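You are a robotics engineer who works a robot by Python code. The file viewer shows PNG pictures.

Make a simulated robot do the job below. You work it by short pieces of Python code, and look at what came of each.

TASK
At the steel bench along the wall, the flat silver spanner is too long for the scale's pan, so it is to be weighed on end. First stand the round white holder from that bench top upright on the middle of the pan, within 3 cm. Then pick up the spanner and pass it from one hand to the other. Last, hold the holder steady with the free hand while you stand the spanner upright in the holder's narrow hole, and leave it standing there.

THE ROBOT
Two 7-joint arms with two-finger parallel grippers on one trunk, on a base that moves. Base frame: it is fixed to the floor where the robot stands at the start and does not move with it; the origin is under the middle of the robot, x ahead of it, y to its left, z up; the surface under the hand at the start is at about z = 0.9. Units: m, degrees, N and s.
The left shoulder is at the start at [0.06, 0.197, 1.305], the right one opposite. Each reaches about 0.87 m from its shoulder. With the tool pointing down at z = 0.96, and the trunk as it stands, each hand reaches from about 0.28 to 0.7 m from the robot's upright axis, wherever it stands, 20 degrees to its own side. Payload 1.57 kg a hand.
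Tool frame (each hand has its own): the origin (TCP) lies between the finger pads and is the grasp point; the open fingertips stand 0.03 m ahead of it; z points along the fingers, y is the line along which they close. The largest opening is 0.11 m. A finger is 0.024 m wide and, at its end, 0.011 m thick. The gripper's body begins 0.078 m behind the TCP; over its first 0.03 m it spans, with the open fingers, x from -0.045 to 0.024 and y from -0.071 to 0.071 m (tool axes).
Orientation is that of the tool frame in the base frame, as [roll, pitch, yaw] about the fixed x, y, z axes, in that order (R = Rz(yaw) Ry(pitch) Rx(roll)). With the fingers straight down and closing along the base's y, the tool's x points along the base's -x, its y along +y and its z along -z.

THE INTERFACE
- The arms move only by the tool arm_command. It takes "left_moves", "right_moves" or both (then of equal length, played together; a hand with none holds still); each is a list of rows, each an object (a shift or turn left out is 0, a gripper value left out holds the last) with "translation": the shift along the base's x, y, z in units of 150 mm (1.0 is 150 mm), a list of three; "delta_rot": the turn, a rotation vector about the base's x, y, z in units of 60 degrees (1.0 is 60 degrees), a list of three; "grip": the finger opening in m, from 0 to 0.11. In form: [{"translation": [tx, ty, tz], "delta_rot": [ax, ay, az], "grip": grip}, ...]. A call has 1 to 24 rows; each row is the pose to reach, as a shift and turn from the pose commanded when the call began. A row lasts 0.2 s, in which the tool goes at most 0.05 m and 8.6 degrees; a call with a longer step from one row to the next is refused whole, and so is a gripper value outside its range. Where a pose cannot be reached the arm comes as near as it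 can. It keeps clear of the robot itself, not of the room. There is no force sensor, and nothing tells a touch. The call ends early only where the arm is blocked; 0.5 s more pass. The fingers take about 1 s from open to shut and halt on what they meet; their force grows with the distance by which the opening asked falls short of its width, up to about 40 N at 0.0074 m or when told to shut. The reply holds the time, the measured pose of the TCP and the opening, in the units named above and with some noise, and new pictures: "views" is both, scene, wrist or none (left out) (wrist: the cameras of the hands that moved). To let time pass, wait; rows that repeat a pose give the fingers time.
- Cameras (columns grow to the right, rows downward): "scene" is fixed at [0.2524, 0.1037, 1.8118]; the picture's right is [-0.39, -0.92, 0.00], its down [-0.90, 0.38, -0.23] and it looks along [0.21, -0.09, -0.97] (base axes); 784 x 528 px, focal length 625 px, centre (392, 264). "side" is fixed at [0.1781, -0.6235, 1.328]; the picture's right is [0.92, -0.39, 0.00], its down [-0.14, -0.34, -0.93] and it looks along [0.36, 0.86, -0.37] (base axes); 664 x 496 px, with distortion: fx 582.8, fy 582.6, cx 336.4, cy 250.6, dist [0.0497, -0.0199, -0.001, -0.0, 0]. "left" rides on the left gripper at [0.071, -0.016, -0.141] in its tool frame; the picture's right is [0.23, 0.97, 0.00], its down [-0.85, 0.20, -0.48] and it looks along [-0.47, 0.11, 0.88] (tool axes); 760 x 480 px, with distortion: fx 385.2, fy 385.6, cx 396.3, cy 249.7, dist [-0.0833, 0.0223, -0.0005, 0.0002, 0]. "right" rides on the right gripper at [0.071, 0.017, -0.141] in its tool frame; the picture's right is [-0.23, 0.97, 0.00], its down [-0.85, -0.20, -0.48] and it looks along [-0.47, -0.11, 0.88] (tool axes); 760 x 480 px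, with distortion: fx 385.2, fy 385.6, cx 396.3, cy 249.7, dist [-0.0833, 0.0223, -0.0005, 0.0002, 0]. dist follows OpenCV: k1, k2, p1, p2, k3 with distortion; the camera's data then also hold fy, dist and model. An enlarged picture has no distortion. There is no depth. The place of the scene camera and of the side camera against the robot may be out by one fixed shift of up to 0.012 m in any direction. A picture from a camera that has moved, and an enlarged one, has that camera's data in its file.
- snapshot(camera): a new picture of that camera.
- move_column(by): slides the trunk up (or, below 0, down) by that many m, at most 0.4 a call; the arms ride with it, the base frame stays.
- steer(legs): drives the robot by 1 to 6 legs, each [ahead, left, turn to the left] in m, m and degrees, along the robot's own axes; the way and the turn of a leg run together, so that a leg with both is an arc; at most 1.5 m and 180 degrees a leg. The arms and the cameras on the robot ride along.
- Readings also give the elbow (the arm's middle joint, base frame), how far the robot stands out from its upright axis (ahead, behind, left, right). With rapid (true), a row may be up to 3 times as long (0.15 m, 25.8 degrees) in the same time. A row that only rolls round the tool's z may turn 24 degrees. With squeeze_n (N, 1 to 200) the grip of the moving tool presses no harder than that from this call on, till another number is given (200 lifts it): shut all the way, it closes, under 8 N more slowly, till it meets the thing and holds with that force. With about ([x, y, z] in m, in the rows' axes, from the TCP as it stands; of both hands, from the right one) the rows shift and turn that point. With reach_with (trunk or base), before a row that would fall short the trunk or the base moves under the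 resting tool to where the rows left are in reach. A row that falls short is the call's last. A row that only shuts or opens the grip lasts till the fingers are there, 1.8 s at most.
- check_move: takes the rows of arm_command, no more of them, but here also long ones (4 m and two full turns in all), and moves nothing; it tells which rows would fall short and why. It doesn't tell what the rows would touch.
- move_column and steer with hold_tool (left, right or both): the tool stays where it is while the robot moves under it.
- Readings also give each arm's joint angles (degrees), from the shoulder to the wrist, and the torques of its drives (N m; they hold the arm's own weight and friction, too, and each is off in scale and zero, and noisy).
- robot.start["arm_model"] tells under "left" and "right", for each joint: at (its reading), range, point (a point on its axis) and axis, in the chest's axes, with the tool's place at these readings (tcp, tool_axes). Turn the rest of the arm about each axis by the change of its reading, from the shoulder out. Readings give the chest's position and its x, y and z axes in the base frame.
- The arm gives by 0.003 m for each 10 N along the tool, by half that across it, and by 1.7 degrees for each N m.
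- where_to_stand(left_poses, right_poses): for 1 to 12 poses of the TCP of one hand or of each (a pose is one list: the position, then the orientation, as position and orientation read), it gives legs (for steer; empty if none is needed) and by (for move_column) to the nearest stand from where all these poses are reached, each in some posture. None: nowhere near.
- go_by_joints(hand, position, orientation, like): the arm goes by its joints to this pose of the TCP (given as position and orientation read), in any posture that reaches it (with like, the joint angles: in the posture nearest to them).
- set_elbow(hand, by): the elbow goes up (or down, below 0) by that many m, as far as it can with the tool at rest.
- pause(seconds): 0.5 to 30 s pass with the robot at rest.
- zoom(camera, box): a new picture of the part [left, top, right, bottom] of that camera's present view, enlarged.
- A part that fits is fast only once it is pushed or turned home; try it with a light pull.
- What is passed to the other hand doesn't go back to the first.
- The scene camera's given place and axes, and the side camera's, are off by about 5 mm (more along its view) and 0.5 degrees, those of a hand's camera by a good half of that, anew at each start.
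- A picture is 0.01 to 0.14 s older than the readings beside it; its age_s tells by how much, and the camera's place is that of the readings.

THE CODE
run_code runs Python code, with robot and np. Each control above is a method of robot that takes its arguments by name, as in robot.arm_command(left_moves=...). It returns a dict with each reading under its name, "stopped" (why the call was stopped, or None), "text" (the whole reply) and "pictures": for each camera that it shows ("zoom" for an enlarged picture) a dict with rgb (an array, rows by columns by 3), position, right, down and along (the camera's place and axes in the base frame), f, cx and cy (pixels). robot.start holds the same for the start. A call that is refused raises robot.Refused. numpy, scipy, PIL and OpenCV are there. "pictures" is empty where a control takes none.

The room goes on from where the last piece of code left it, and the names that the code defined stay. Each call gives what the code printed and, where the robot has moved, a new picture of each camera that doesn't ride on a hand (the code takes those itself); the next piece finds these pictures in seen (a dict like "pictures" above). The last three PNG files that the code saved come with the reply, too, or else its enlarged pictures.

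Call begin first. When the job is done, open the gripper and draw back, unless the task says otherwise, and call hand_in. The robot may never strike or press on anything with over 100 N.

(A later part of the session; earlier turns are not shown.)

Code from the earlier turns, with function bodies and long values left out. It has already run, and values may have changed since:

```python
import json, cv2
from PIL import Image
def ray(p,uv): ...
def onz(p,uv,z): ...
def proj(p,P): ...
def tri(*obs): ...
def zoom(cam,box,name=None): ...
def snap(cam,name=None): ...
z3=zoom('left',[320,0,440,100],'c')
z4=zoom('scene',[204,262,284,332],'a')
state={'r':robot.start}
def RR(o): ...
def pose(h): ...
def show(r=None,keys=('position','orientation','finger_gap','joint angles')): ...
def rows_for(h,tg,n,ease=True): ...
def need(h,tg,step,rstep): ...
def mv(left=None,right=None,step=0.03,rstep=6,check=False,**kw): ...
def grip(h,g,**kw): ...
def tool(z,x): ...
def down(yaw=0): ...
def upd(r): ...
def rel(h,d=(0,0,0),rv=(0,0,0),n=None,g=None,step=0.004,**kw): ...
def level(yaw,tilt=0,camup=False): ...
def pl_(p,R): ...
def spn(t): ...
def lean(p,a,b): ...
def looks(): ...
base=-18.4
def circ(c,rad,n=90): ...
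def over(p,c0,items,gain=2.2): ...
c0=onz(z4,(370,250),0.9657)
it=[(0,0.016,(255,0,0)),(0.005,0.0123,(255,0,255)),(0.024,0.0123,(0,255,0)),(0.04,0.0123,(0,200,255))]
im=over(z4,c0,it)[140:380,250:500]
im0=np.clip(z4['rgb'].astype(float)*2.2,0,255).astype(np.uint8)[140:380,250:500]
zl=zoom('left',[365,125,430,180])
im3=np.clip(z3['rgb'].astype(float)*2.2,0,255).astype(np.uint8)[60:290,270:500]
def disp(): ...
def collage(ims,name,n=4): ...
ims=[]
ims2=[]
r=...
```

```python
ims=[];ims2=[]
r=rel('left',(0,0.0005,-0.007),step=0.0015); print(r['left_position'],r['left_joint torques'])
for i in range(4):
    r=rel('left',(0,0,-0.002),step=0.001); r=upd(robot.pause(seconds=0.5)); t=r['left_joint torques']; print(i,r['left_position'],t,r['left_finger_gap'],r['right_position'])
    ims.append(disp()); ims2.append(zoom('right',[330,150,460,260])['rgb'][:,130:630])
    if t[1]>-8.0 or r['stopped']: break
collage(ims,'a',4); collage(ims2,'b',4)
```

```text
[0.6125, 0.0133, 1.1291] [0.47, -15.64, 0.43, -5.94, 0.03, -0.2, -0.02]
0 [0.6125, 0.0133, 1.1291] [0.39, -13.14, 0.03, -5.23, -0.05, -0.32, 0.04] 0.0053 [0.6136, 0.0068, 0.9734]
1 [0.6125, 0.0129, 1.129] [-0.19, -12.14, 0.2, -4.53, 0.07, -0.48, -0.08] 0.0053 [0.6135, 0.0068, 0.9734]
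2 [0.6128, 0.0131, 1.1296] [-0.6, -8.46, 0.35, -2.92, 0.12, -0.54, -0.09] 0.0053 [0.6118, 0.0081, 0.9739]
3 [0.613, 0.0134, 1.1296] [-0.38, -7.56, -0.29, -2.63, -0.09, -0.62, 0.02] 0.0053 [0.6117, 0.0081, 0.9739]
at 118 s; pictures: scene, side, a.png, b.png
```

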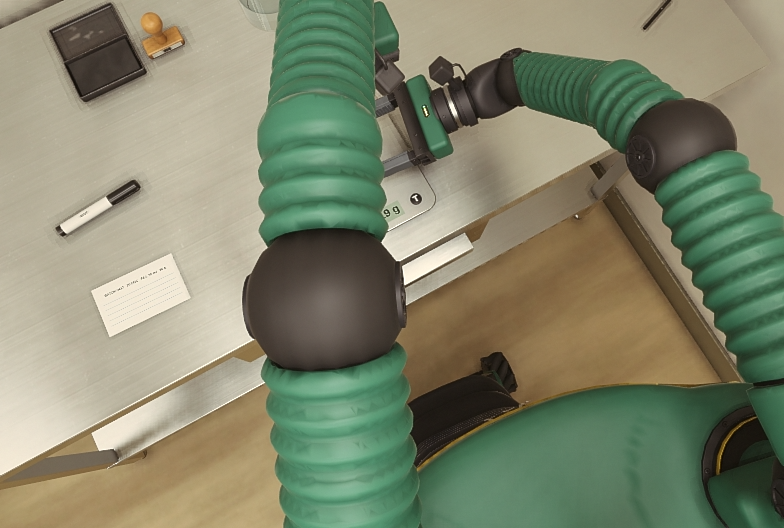

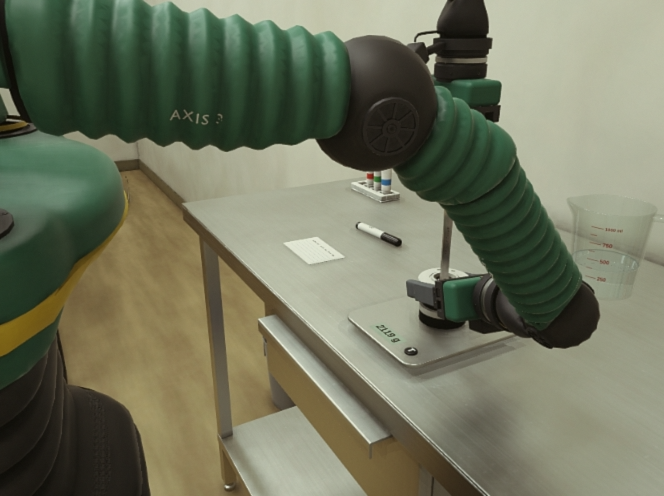

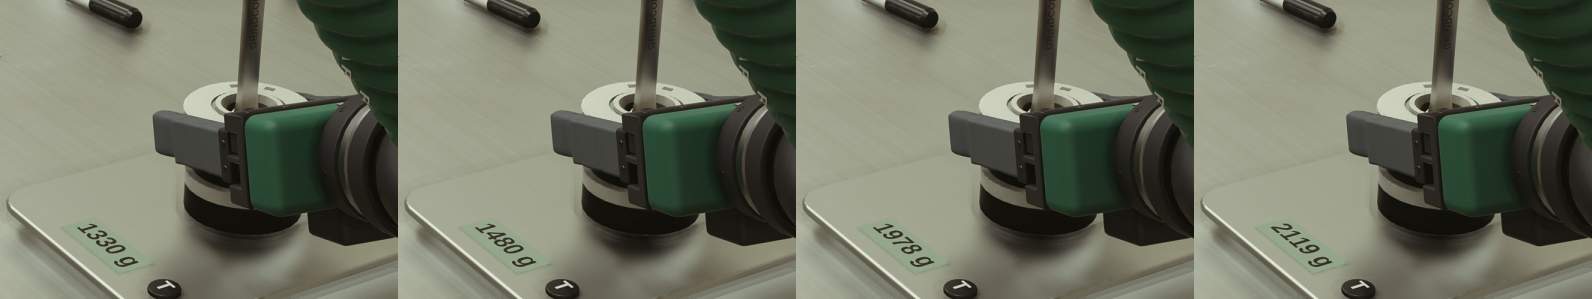

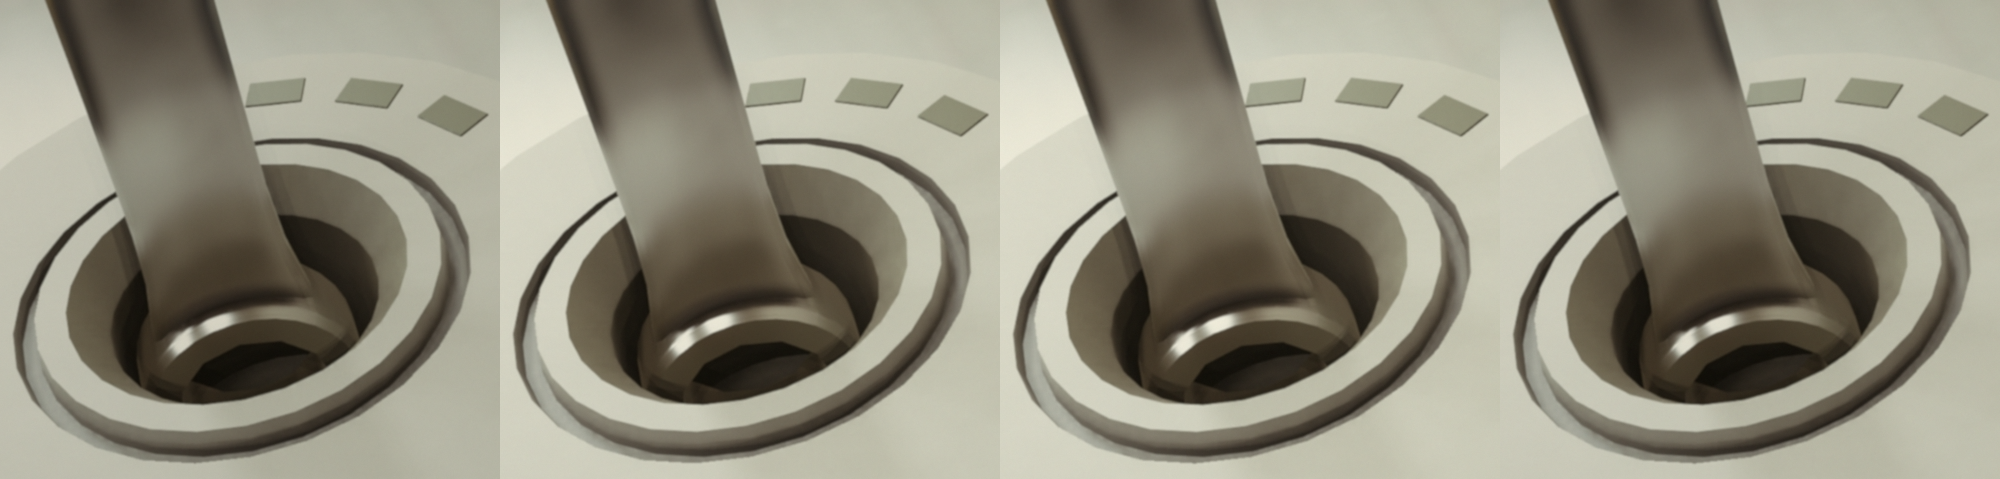

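```python
r=rel('left',(0,0,0.013),step=0.002); r=upd(robot.pause(seconds=0.5)); show(); print(r['left_joint torques'],r['right_joint torques'])
zl=zoom('left',[340,100,460,220],'a'); zr=zoom('right',[230,0,500,270],'b'); zs=zoom('side',[380,195,500,345],'c')
pL,RL=pose('left'); print(RL.apply([0,0,1]))
```

```text
t 120.4 stopped None
  left [0.6127, 0.0129, 1.1343] [179.8, -0.1, -179.9] 0.0053 [-15.6, 55.6, 6.7, 54.4, -6.3, 70.2, 21.6]
  right [0.6119, 0.0081, 0.9739] [-179.4, -72.2, 84.3] 0.073 [8.1, 90.0, 11.2, 52.4, 68.9, 69.3, 41.4]
[-0.04, -18.07, 0.01, -7.9, 0.01, 0.15, -0.04] [0.26, -17.48, 1.87, -4.49, 0.78, 0.52, -0.14]
[-0.0018  0.0035 -1.    ]
at 120 s; pictures: scene, side, a.png, b.png, c.png
```

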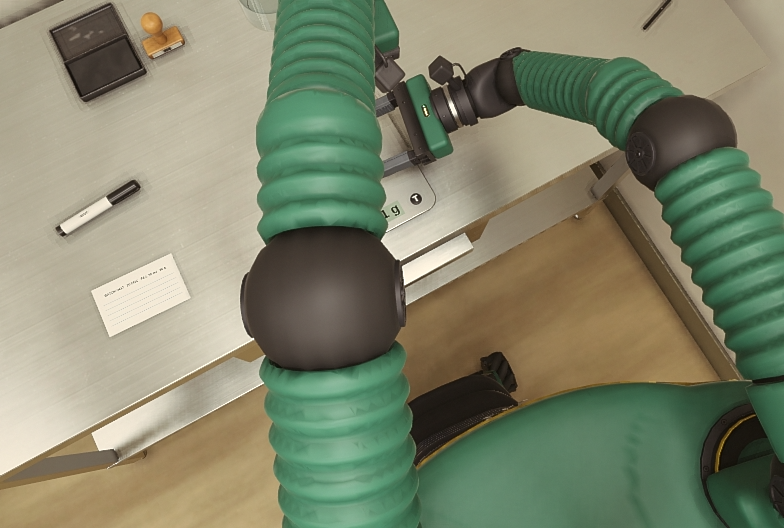

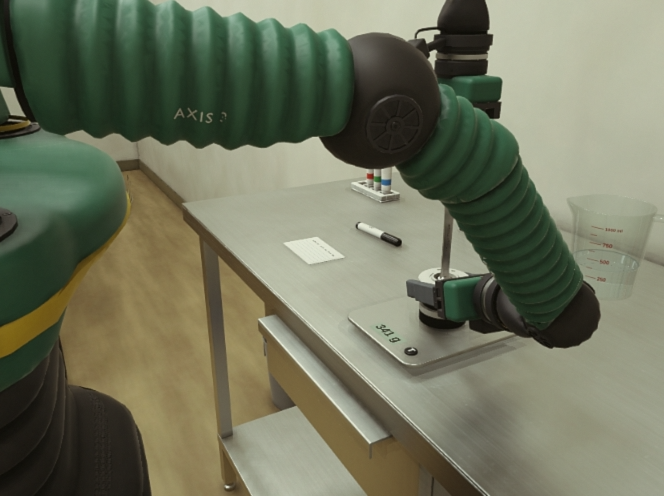

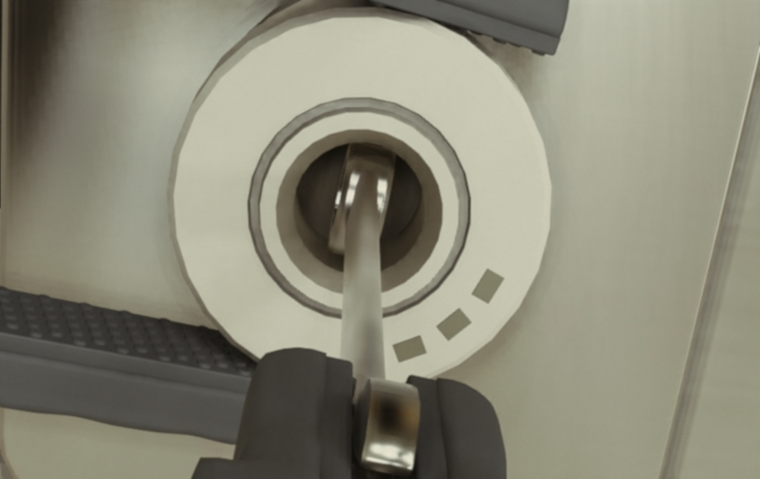

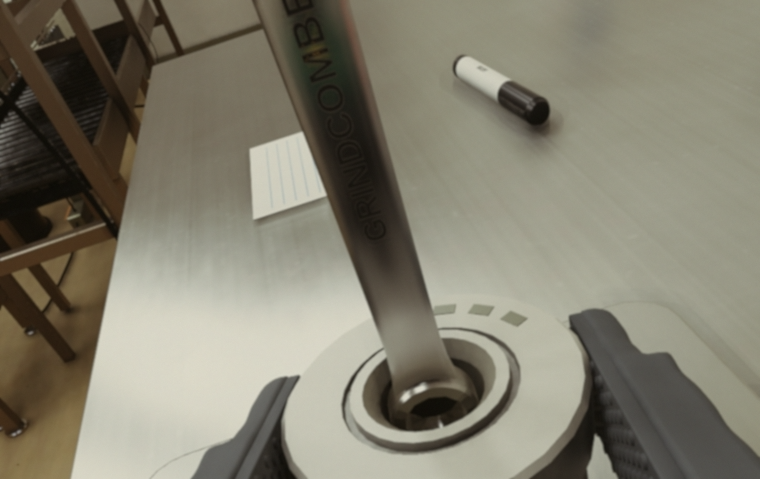

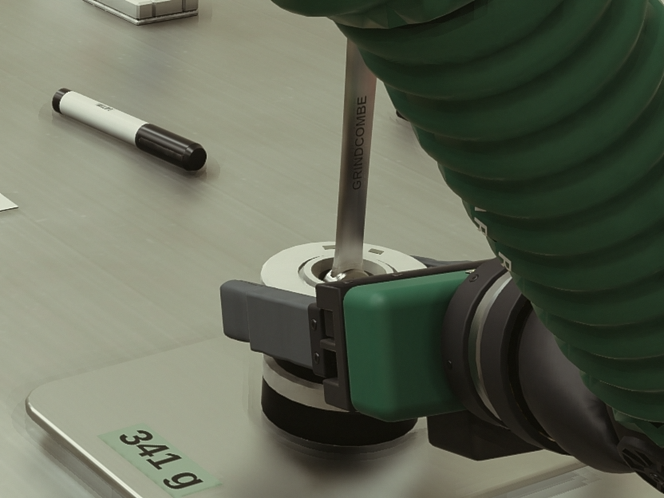

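```python
def edges(p,rows,c,w):
    g=cv2.GaussianBlur(p['rgb'].astype(float).mean(2),(0,0),1.0); out=[]
    for v in rows:
        cu=c(v); hw=w(v); d=np.gradient(g[v])
        def pk(u0,sgn):
            lo=int(u0-6); s=sgn*d[lo:lo+13]; k=int(np.argmax(s)); k=min(max(k,1),11)
            return lo+k+0.5*(s[k-1]-s[k+1])/(s[k-1]-2*s[k]+s[k+1]-1e-9)
        out.append((v,pk(cu-hw,-1),pk(cu+hw,1)))
    return np.array(out)
E=edges(zr,range(120,290,10),lambda v:302.5+(v-5)*94/295,lambda v:46.5-(v-5)*18/295); print(E)
k=np.polyfit(E[:,0],E[:,1:].mean(1),1); n2=lean(zr,(np.polyval(k,300),300),(np.polyval(k,100),100)); print(n2)
E=edges(zs,range(110,225,8),lambda v:358-(v-110)*8/120,lambda v:14); print(E)
k=np.polyfit(E[:,0],E[:,1:].mean(1),1); n1=lean(zs,(np.polyval(k,230),230),(np.polyval(k,100),100)); print(n1)
a=np.cross(n1,n2); a/=a[2]; print('lean deg',np.degrees(a[:2]))
```

```text
[[120.     297.3785 380.4381]
 [130.     301.8176 383.1164]
 [140.     305.5934 385.7965]
 [150.     309.4421 388.4432]
 [160.     313.0343 391.1263]
 [170.     317.1822 393.8225]
 [180.     320.9512 396.4585]
 [190.     324.7409 399.1332]
 [200.     328.3405 401.8215]
 [210.     331.9229 404.5545]
 [220.     335.8556 407.2059]
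 [230.     339.6076 409.9631]
 [240.     343.3732 412.7017]
 [250.     347.2156 415.3571]
 [260.     351.0217 418.1661]
 [270.     354.8613 420.9476]
 [280.     358.5432 423.683 ]]
[0.9982 0.0594 0.0038]
[[110.     343.2034 373.2596]
 [118.     342.8768 372.6231]
 [126.     342.4488 371.955 ]
 [134.     342.0915 371.1911]
 [142.     341.6143 370.541 ]
 [150.     341.1737 369.8077]
 [158.     340.6323 369.081 ]
 [166.     340.1351 368.4398]
 [174.     339.71   367.8607]
 [182.     339.0939 367.1867]
 [190.     338.7468 366.4853]
 [198.     338.0739 365.8441]
 [206.     337.6154 365.2417]
 [214.     337.1154 364.7482]
 [222.     336.4703 364.068 ]]
[ 0.8267 -0.5626  0.0036]
lean deg [-0.2207  0.0417]
at 120 s; pictures: none, as the robot has not moved
```

```python
r=grip('right',0.0,squeeze_n=8); r=upd(robot.pause(seconds=0.5)); show(); ims=[disp()]
r=rel('left',(0,0,0),(0,-1.8,0),n=4,about=[0,0,-0.1575]); r=upd(robot.pause(seconds=0.5)); show(); ims.append(disp())
def leans():
    zr=zoom('right',[230,0,500,270]); return zr
zl=zoom('left',[365,125,430,180]); Image.fromarray(np.clip(zl['rgb']*1.6,0,255).astype(np.uint8)).save('a.png')
zr=zoom('right',[230,0,500,270],'b'); collage(ims,'c',2)
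pL,RL=pose('left'); print(np.degrees(RL.apply([0,0,-1])), pL+RL.apply([0,0,0.1575]))
```

```text
t 121.5 stopped None
  left [0.613, 0.0129, 1.134] [179.8, -0.2, -179.9] 0.0053 [-15.6, 55.6, 6.7, 54.5, -6.3, 70.2, 21.6]
  right [0.6129, 0.0081, 0.9729] [-179.2, -72.3, 84.2] 0.0734 [8.1, 90.0, 11.2, 52.3, 68.8, 69.4, 41.5]
t 123.2 stopped None
  left [0.6061, 0.0132, 1.1327] [179.7, 1.6, -179.9] 0.0053 [-15.7, 52.6, 6.5, 60.2, -6.6, 65.8, 22.3]
  right [0.613, 0.0081, 0.9729] [-179.3, -72.2, 84.3] 0.0734 [8.1, 90.0, 11.2, 52.2, 68.8, 69.4, 41.5]
[-1.5992 -0.3028 57.2727] [0.6105 0.014  0.9753]
at 123 s; pictures: scene, side, a.png, b.png, c.png
```

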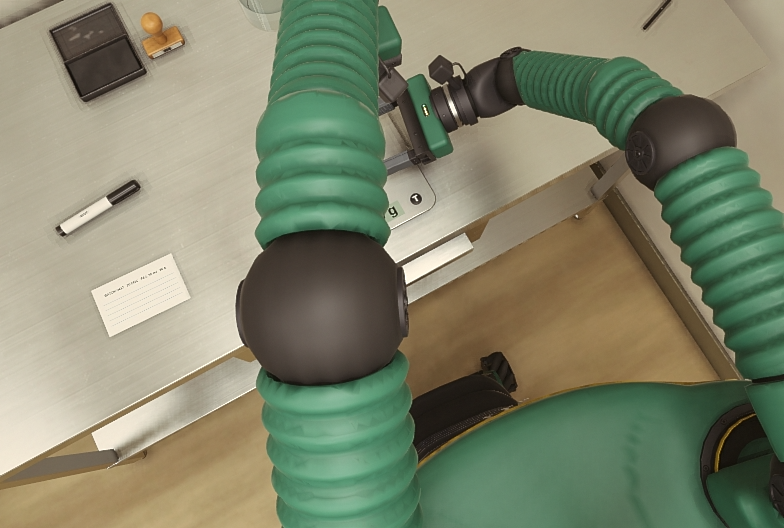

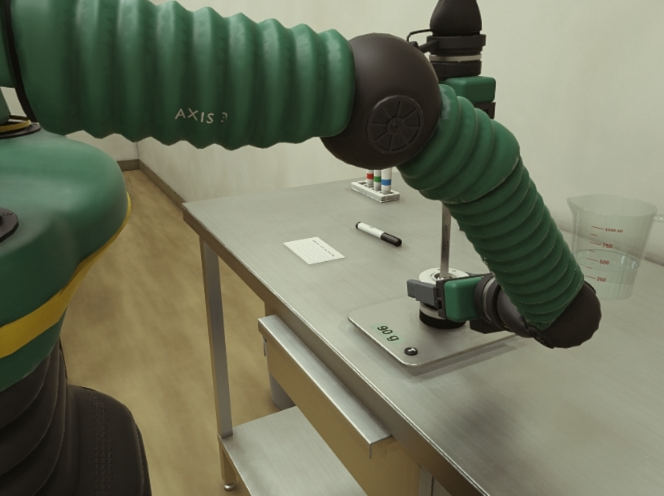

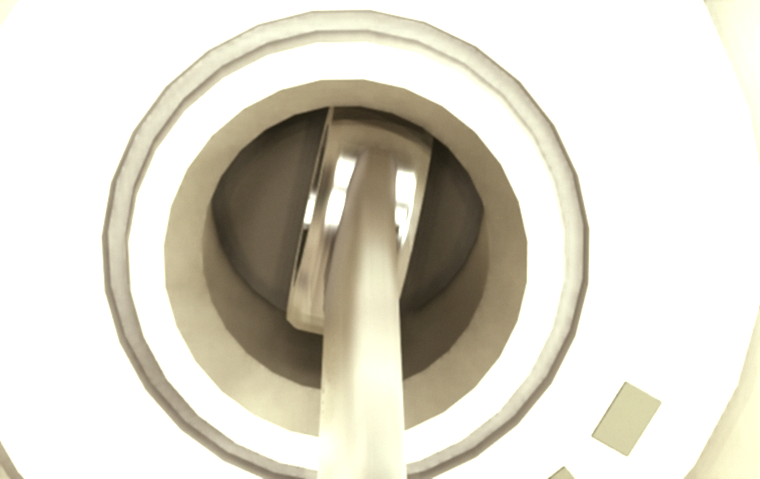

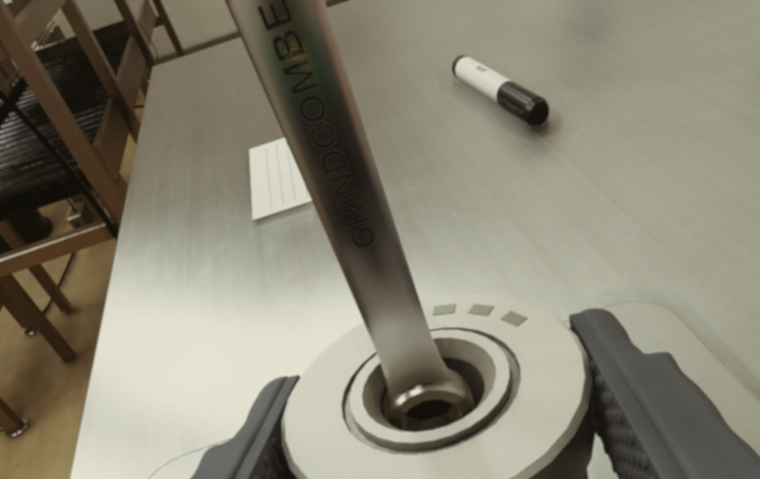

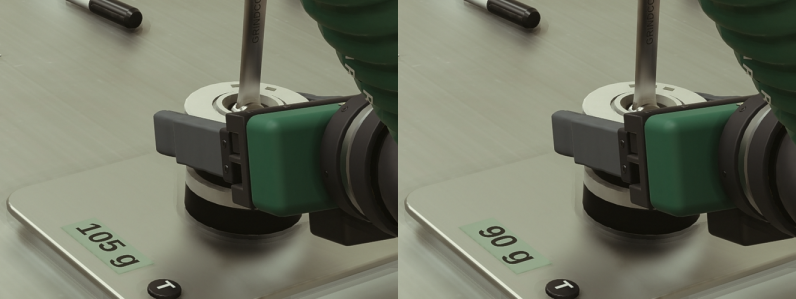

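```python
pL,RL=pose('left'); zc=(pL+RL.apply([0,0,0.1575]))[2]; ztop=1.1295-0.1575-0.0106+0.0238
hc=onz(zl,(346,258),ztop); rc=onz(zl,(360,226),zc); print(ztop,zc,hc,rc,rc-hc)
print('hole dia',np.linalg.norm(onz(zl,(203,250),ztop-0.005)-onz(zl,(489,250),ztop-0.005)),'ring th',np.linalg.norm(onz(zl,(334,110),zc)-onz(zl,(434,133),zc)),'ring len',np.linalg.norm(onz(zl,(333,107),zc)-onz(zl,(286,325),zc)))
E=edges(zr,range(150,290,10),lambda v:274+(v-5)*115/295,lambda v:46.5-(v-5)*18/295); 
k=np.polyfit(E[:,0],E[:,1:].mean(1),1); n2=lean(zr,(np.polyval(k,300),300),(np.polyval(k,100),100)); print(np.degrees(n2[2]),np.std(E[:,1:].mean(1)-np.polyval(k,E[:,0])))
```

```text
0.9852 0.9752635650104242 [0.6136 0.012  0.9852] [0.6134 0.0131 0.9753] [-0.0003  0.0011 -0.0099]
hole dia 0.025237122848058107 ring th 0.009028895839155254 ring len 0.020044213489597895
1.8829759090466414 0.06029046141197669
at 123 s; pictures: none, as the robot has not moved
```

```python
def where(tag='a'):
    zl=zoom('left',[365,125,430,180]); im=np.clip(zl['rgb']*1.6,0,255).astype(np.uint8); Image.fromarray(im).save(tag+'.png')
    pL,RL=pose('left'); print('lean',np.degrees(RL.apply([0,0,-1]))[:2],'ring',pL+RL.apply([0,0,0.1575]),state['r']['left_joint torques'])
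    return zl
r=rel('left',(-0.0016,-0.0012,-0.002),n=4); r=upd(robot.pause(seconds=0.5)); show()
zl=where(); zr=zoom('right',[330,150,460,260],'b'); collage([disp()],'c',1)
```

```text
t 124.7 stopped None
  left [0.6078, 0.0121, 1.1298] [179.7, 1.7, -179.9] 0.0053 [-15.9, 52.6, 6.5, 60.8, -6.6, 65.2, 22.6]
  right [0.613, 0.0081, 0.9729] [-179.3, -72.2, 84.4] 0.0734 [8.1, 90.0, 11.2, 52.3, 68.8, 69.4, 41.4]
lean [-1.6992 -0.303 ] ring [0.6125 0.0129 0.9724] [-0.42, -18.15, 0.29, -7.52, 0.09, 0.11, -0.03]
at 125 s; pictures: scene, side, a.png, b.png, c.png
```

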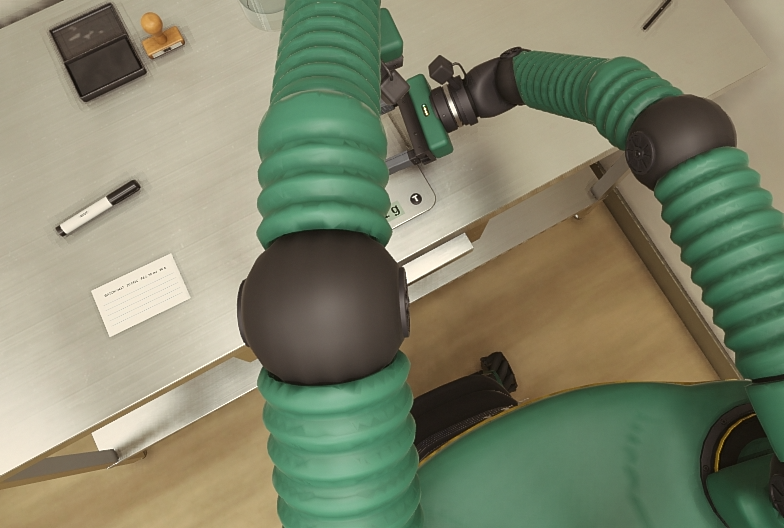

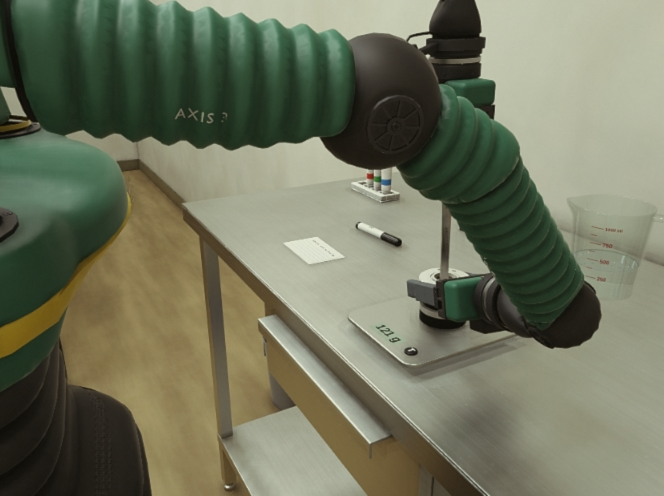

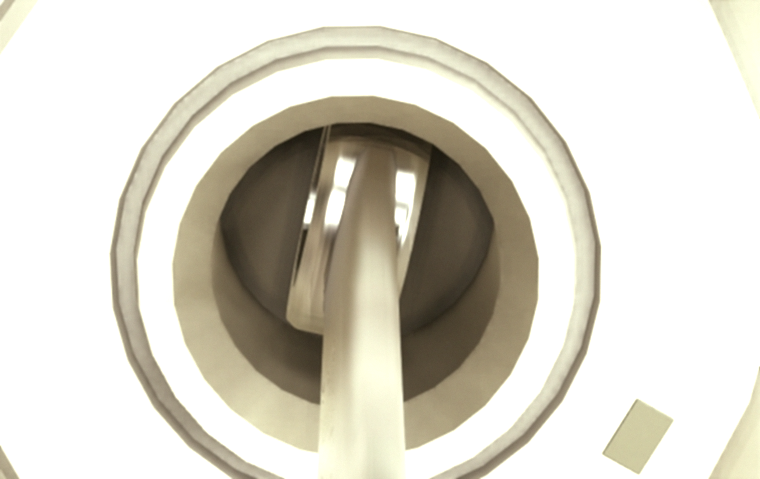

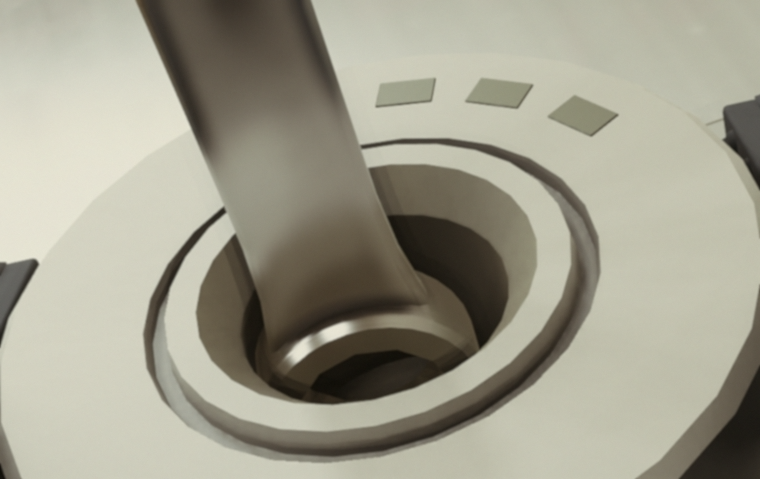

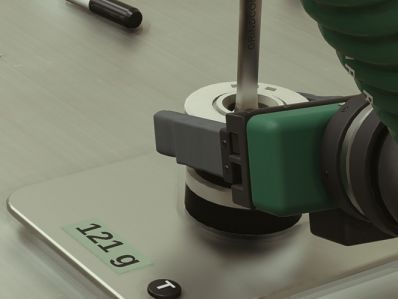

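```python
def offs(zl):
    g=zl['rgb'].astype(float).mean(2); gs=cv2.GaussianBlur(g,(0,0),1.2)
    c=np.array([356.,272.])
    from scipy.ndimage import map_coordinates
    for it in range(2):
        pts=[]
        for a in np.radians(np.r_[-235:55:5]):
            rr=np.arange(165,200,0.5); s=map_coordinates(gs,[c[1]+rr*np.sin(a),c[0]+rr*np.cos(a)],order=1); k=np.argmax(np.gradient(s)); pts.append(c+rr[k]*np.array([np.cos(a),np.sin(a)]))
        pts=np.array(pts,np.float32); c=np.array(cv2.fitEllipse(pts)[0])
    P=np.array([onz(zl,p,ztop)[:2] for p in pts]); A=np.c_[2*P,np.ones(len(P))]; s=np.linalg.lstsq(A,(P**2).sum(1),rcond=None)[0]
    rad=np.sqrt(s[2]+s[0]**2+s[1]**2)
    pL,RL=pose('left'); zc=(pL+RL.apply([0,0,0.1575]))[2]
    rc=onz(zl,(360,226),zc); print('centre px',c,'rad',round(rad,5),'ring-hole mm',1000*(rc[:2]-s[:2]),'zc',round(zc,4))
offs(zl); b0=zoom('right',[360,190,440,250])['rgb']
r=rel('left',(-0.0007,0,0),n=2); r=upd(robot.pause(seconds=0.5)); show()
zl=where(); offs(zl); b1=zoom('right',[360,190,440,250])['rgb']; collage([b0,b1],'b',2); collage([disp()],'c',1)
```

```text
centre px [355.2105 275.9604] rad 0.01587 ring-hole mm [-1.2044  0.0734] zc 0.9724
t 126.4 stopped None
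  left [0.6044, 0.0116, 1.1318] [179.7, 2.2, -179.9] 0.0053 [-15.9, 51.5, 6.4, 62.7, -6.8, 63.9, 22.9]
  right [0.6124, 0.008, 0.9729] [-179.3, -72.2, 84.4] 0.0734 [8.1, 90.0, 11.2, 52.4, 68.8, 69.4, 41.3]
lean [-2.1989 -0.3038] ring [0.6104 0.0124 0.9744] [-0.25, -16.91, 1.4, -6.56, 0.41, 0.88, -0.01]
centre px [348.9825 276.5608] rad 0.01585 ring-hole mm [-1.8483  0.4797] zc 0.9744
at 126 s; pictures: scene, side, a.png, b.png, c.png
```

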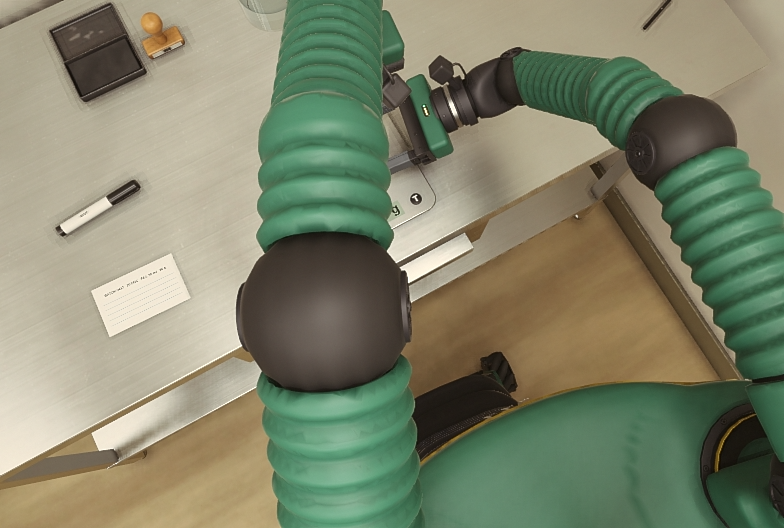

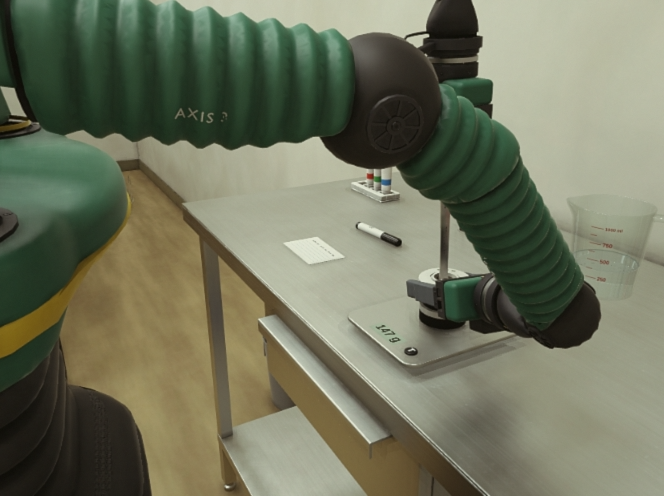

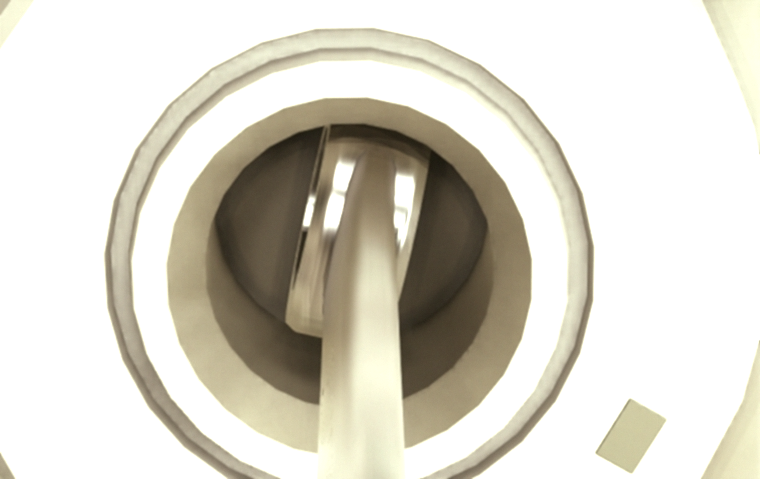

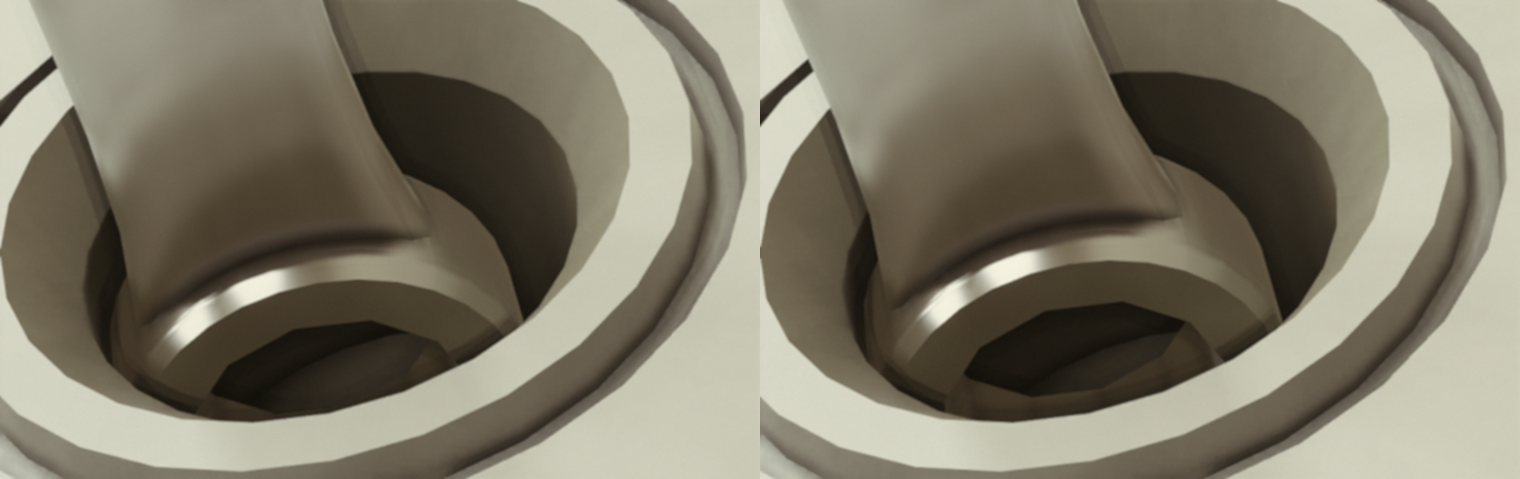

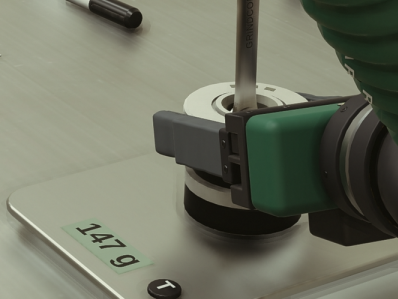

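```python
def avg_t(n=4):
    T=[]
    for i in range(n):
        r=upd(robot.pause(seconds=0.5)); T.append(r['left_joint torques'])
    return np.mean(T,0)
r=rel('left',(0.0003,-0.0003,-0.002),n=3); print(avg_t(2)); show()
zl=where(); offs(zl); b2=zoom('right',[360,190,440,250])['rgb']; collage([b0,b2],'b',2); collage([disp()],'c',1)
```

```text
[ -0.42  -16.29    0.805  -5.865   0.365   0.795  -0.065]
t 128.2 stopped None
  left [0.6043, 0.0121, 1.1303] [179.8, 2.2, -179.9] 0.0053 [-15.8, 51.8, 6.4, 62.6, -6.7, 63.9, 22.7]
  right [0.6125, 0.008, 0.9729] [-179.3, -72.2, 84.4] 0.0734 [8.1, 90.0, 11.2, 52.3, 68.8, 69.4, 41.4]
lean [-2.1991 -0.2038] ring [0.6103 0.0127 0.9729] [-0.42, -16.36, 0.62, -5.92, 0.4, 0.81, -0.05]
centre px [348.2393 281.2266] rad 0.01592 ring-hole mm [-1.8645  0.5374] zc 0.9729
at 128 s; pictures: scene, side, a.png, b.png, c.png
```

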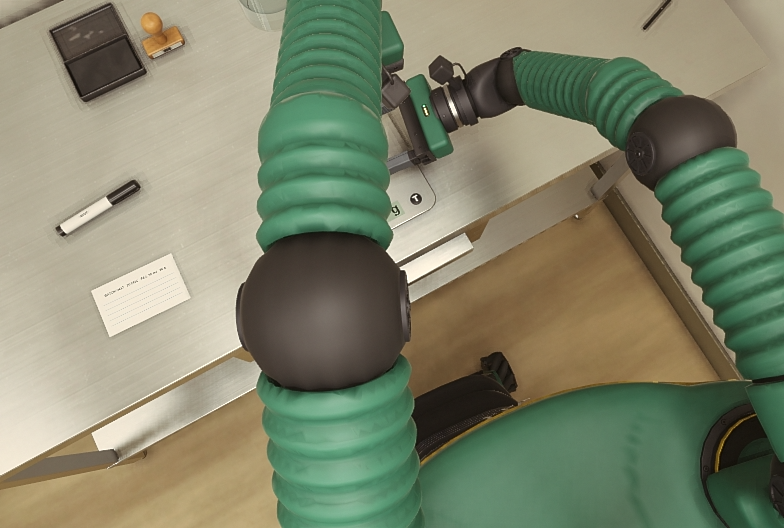

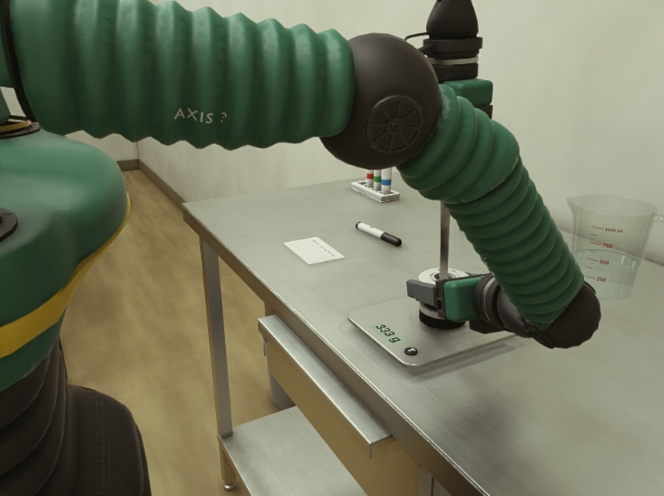

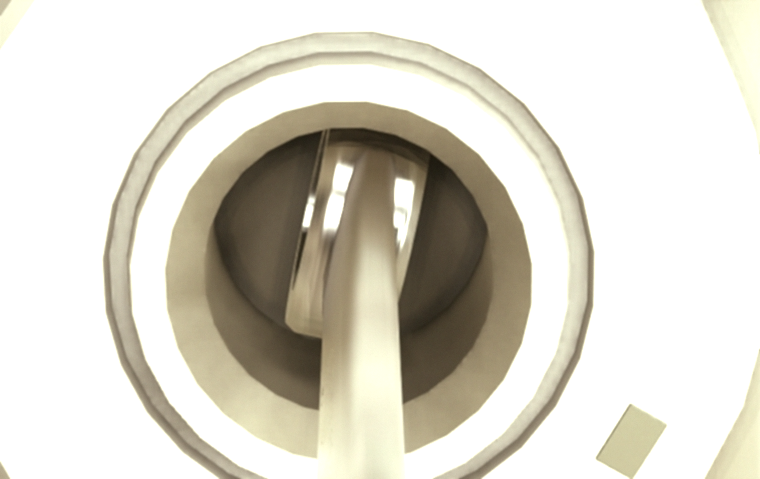

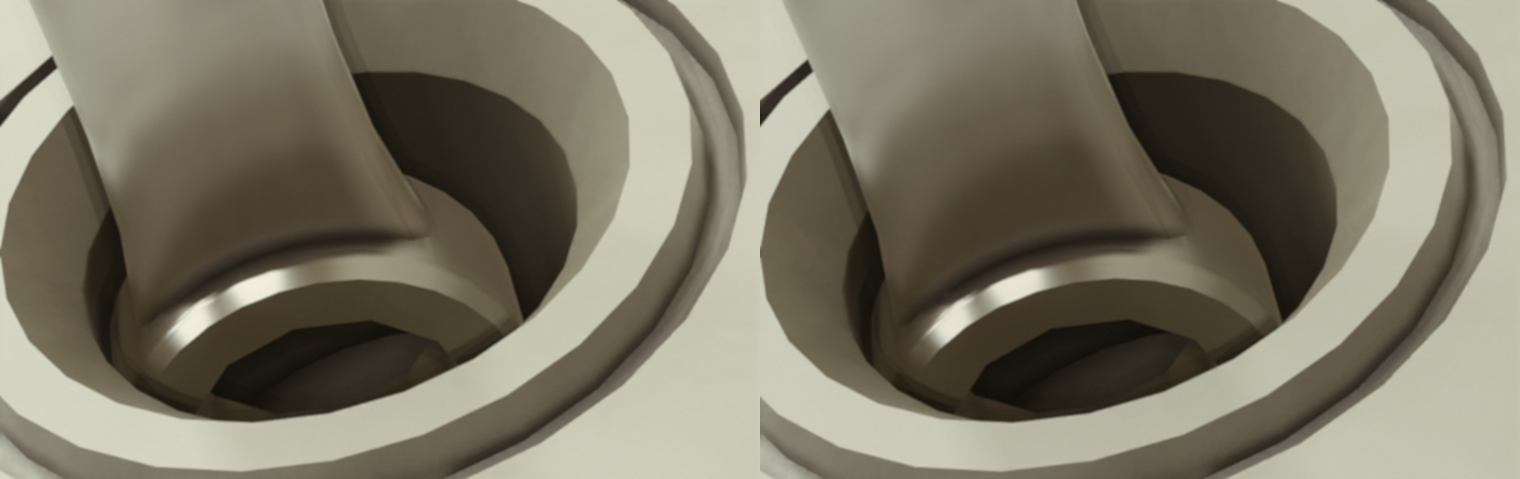

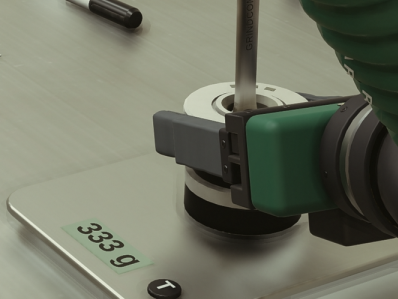

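```python
r=rel('left',(0.001,0,-0.0012),n=3); print(avg_t(2)); show()
zl=where(); offs(zl); b3=zoom('right',[360,190,440,250])['rgb']; collage([b2,b3],'b',2); collage([disp()],'c',1)
```

```text
[ -0.345 -13.995   0.66   -5.565   0.265   0.17   -0.01 ]
t 130.0 stopped None
  left [0.6065, 0.0129, 1.1298] [179.6, 1.7, -179.9] 0.0053 [-15.9, 52.5, 6.4, 61.1, -6.7, 64.9, 22.7]
  right [0.6125, 0.008, 0.9729] [-179.4, -72.2, 84.4] 0.0734 [8.1, 90.2, 11.2, 52.0, 68.8, 69.4, 41.6]
lean [-1.699 -0.403] ring [0.6112 0.014  0.9724] [-0.31, -13.98, 0.55, -5.38, 0.28, 0.16, -0.02]
centre px [350.4881 281.1789] rad 0.01587 ring-hole mm [-1.7052  0.3941] zc 0.9724
at 130 s; pictures: scene, side, a.png, b.png, c.png
```

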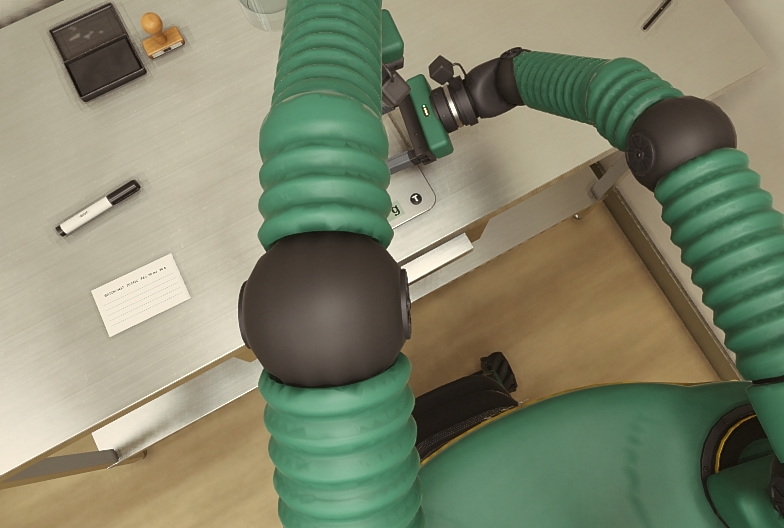

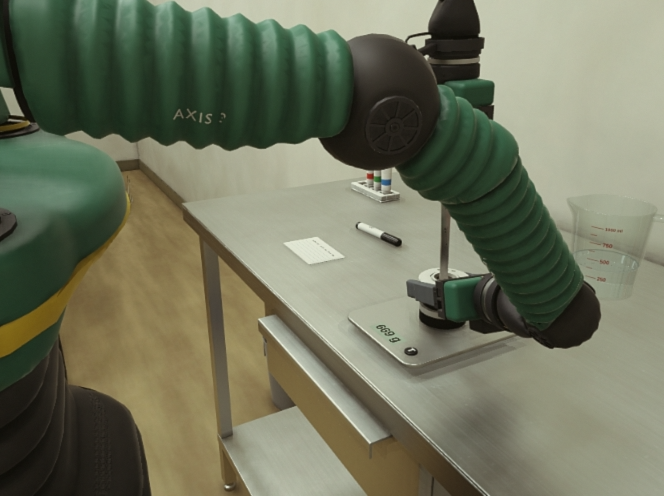

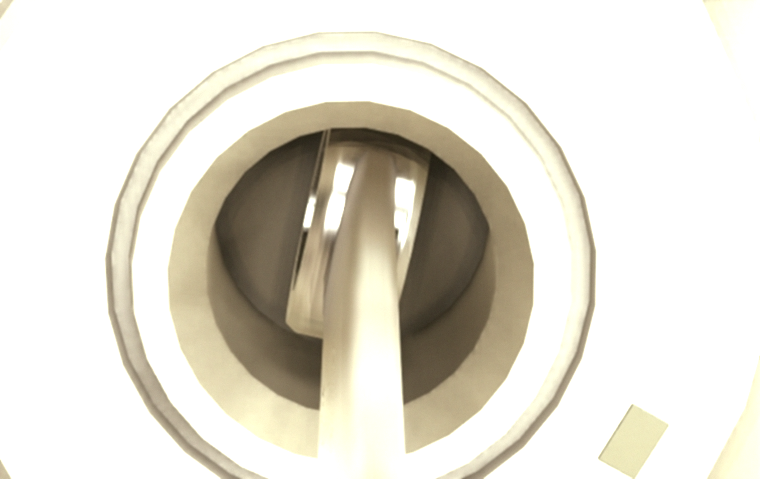

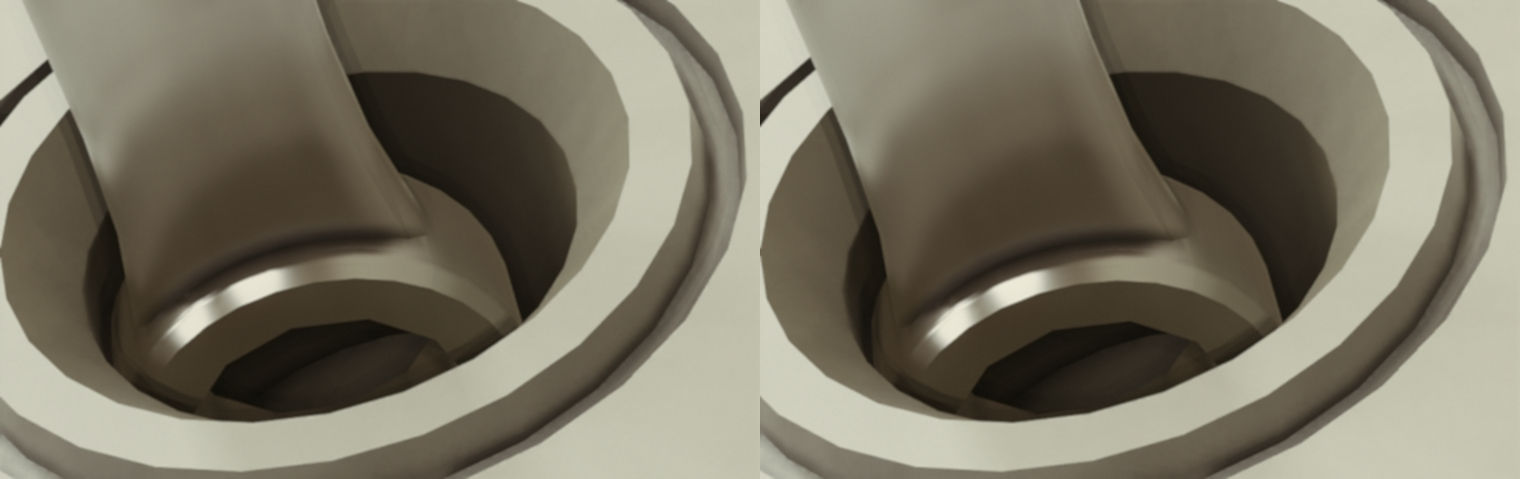

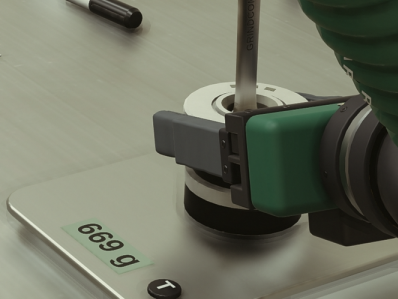

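```python
ims=[]
for s in (10,3):
    r=grip('left',0.0,squeeze_n=s); r=upd(robot.pause(seconds=0.7)); print(s,r['left_position'],r['left_orientation'],r['left_finger_gap'],r['left_joint torques']); ims.append(disp())
zl=zoom('left',[340,100,460,220],'a'); b4=zoom('right',[360,190,440,250])['rgb']; collage([b3,b4],'b',2); collage(ims,'c',2)
```

```text
10 [0.607, 0.013, 1.1298] [179.7, 1.4, -179.9] 0.0056 [-0.49, -15.3, 0.41, -5.54, 0.13, 0.08, 0.0]
3 [0.606, 0.0107, 1.1286] [179.5, 1.3, 179.9] 0.0057 [0.21, -16.32, 0.38, -6.75, 0.08, -0.17, -0.03]
at 133 s; pictures: scene, side, a.png, b.png, c.png
```

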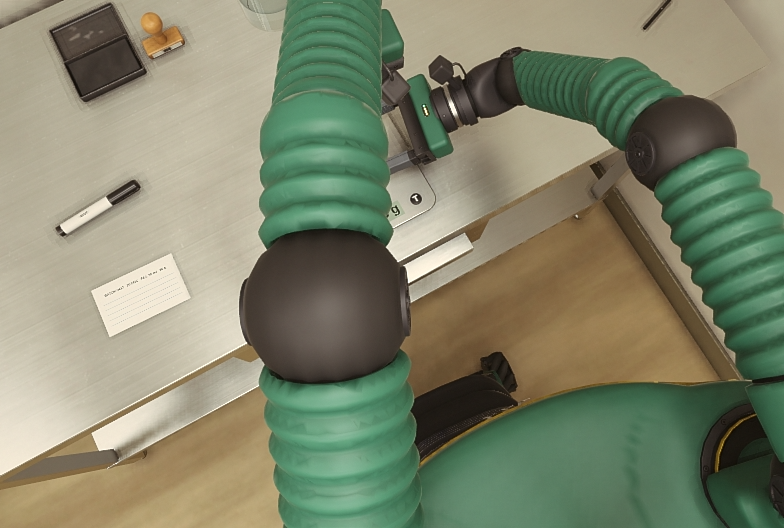

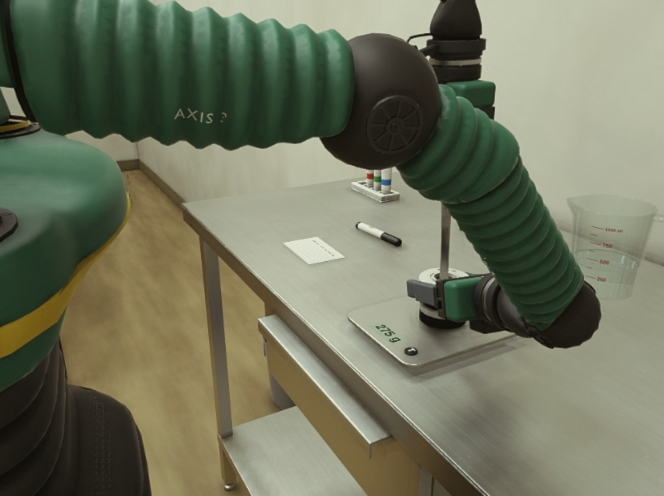

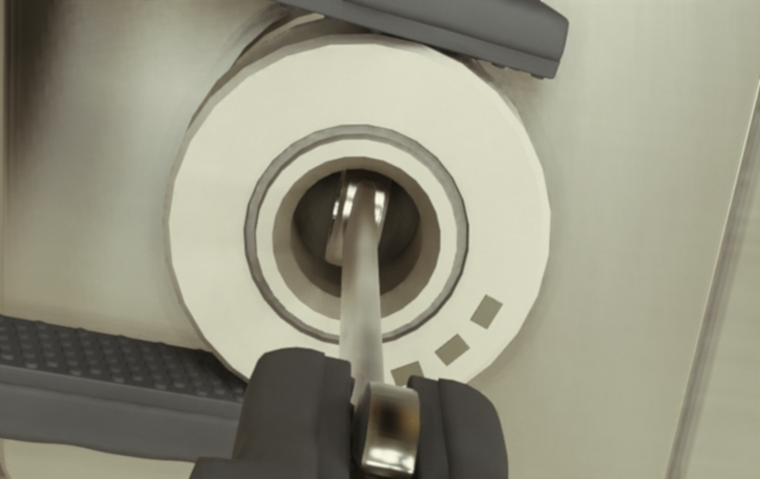

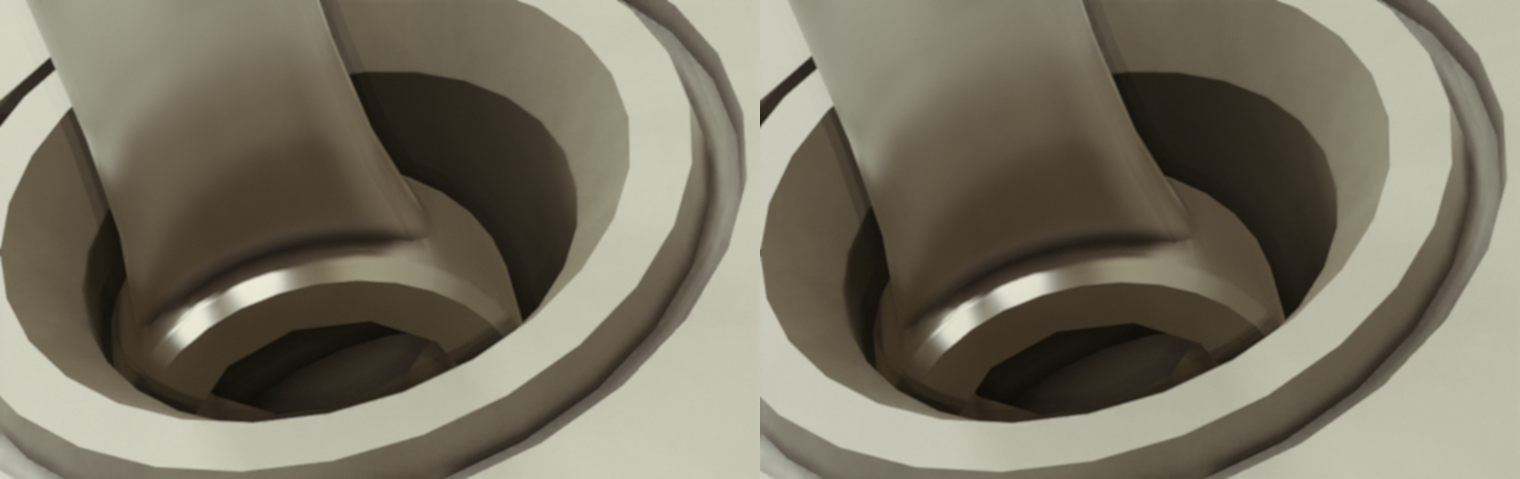

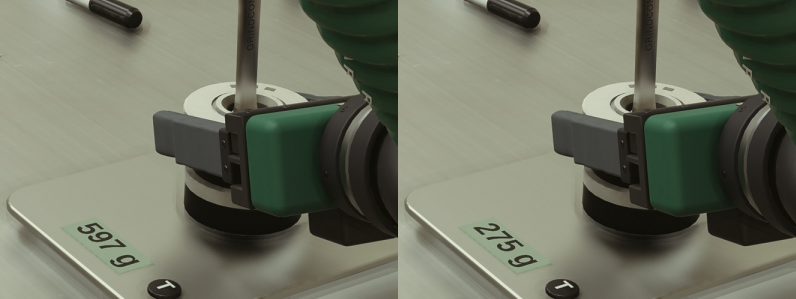

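```python
r=grip('left',0.012); ims=[];imr=[]
for i in range(4):
    ims.append(cv2.resize(zoom('left',[320,110,480,300])['rgb'][:,150:610],None,fx=0.8,fy=0.8)); imr.append(cv2.resize(zoom('right',[230,0,500,270])['rgb'][:,150:610],None,fx=0.8,fy=0.8))
    r=upd(robot.pause(seconds=1.0))
show(); collage(ims+imr,'a',4); collage([disp()],'c',1)
```

```text
t 137.3 stopped None
  left [0.6064, 0.0125, 1.1259] [179.7, 1.7, 179.9] 0.0116 [-15.8, 52.6, 6.5, 61.5, -6.7, 64.5, 22.4]
  right [0.613, 0.008, 0.9729] [-179.3, -72.2, 84.4] 0.0734 [8.1, 90.0, 11.2, 52.2, 68.8, 69.4, 41.4]
at 137 s; pictures: scene, side, a.png, c.png
```

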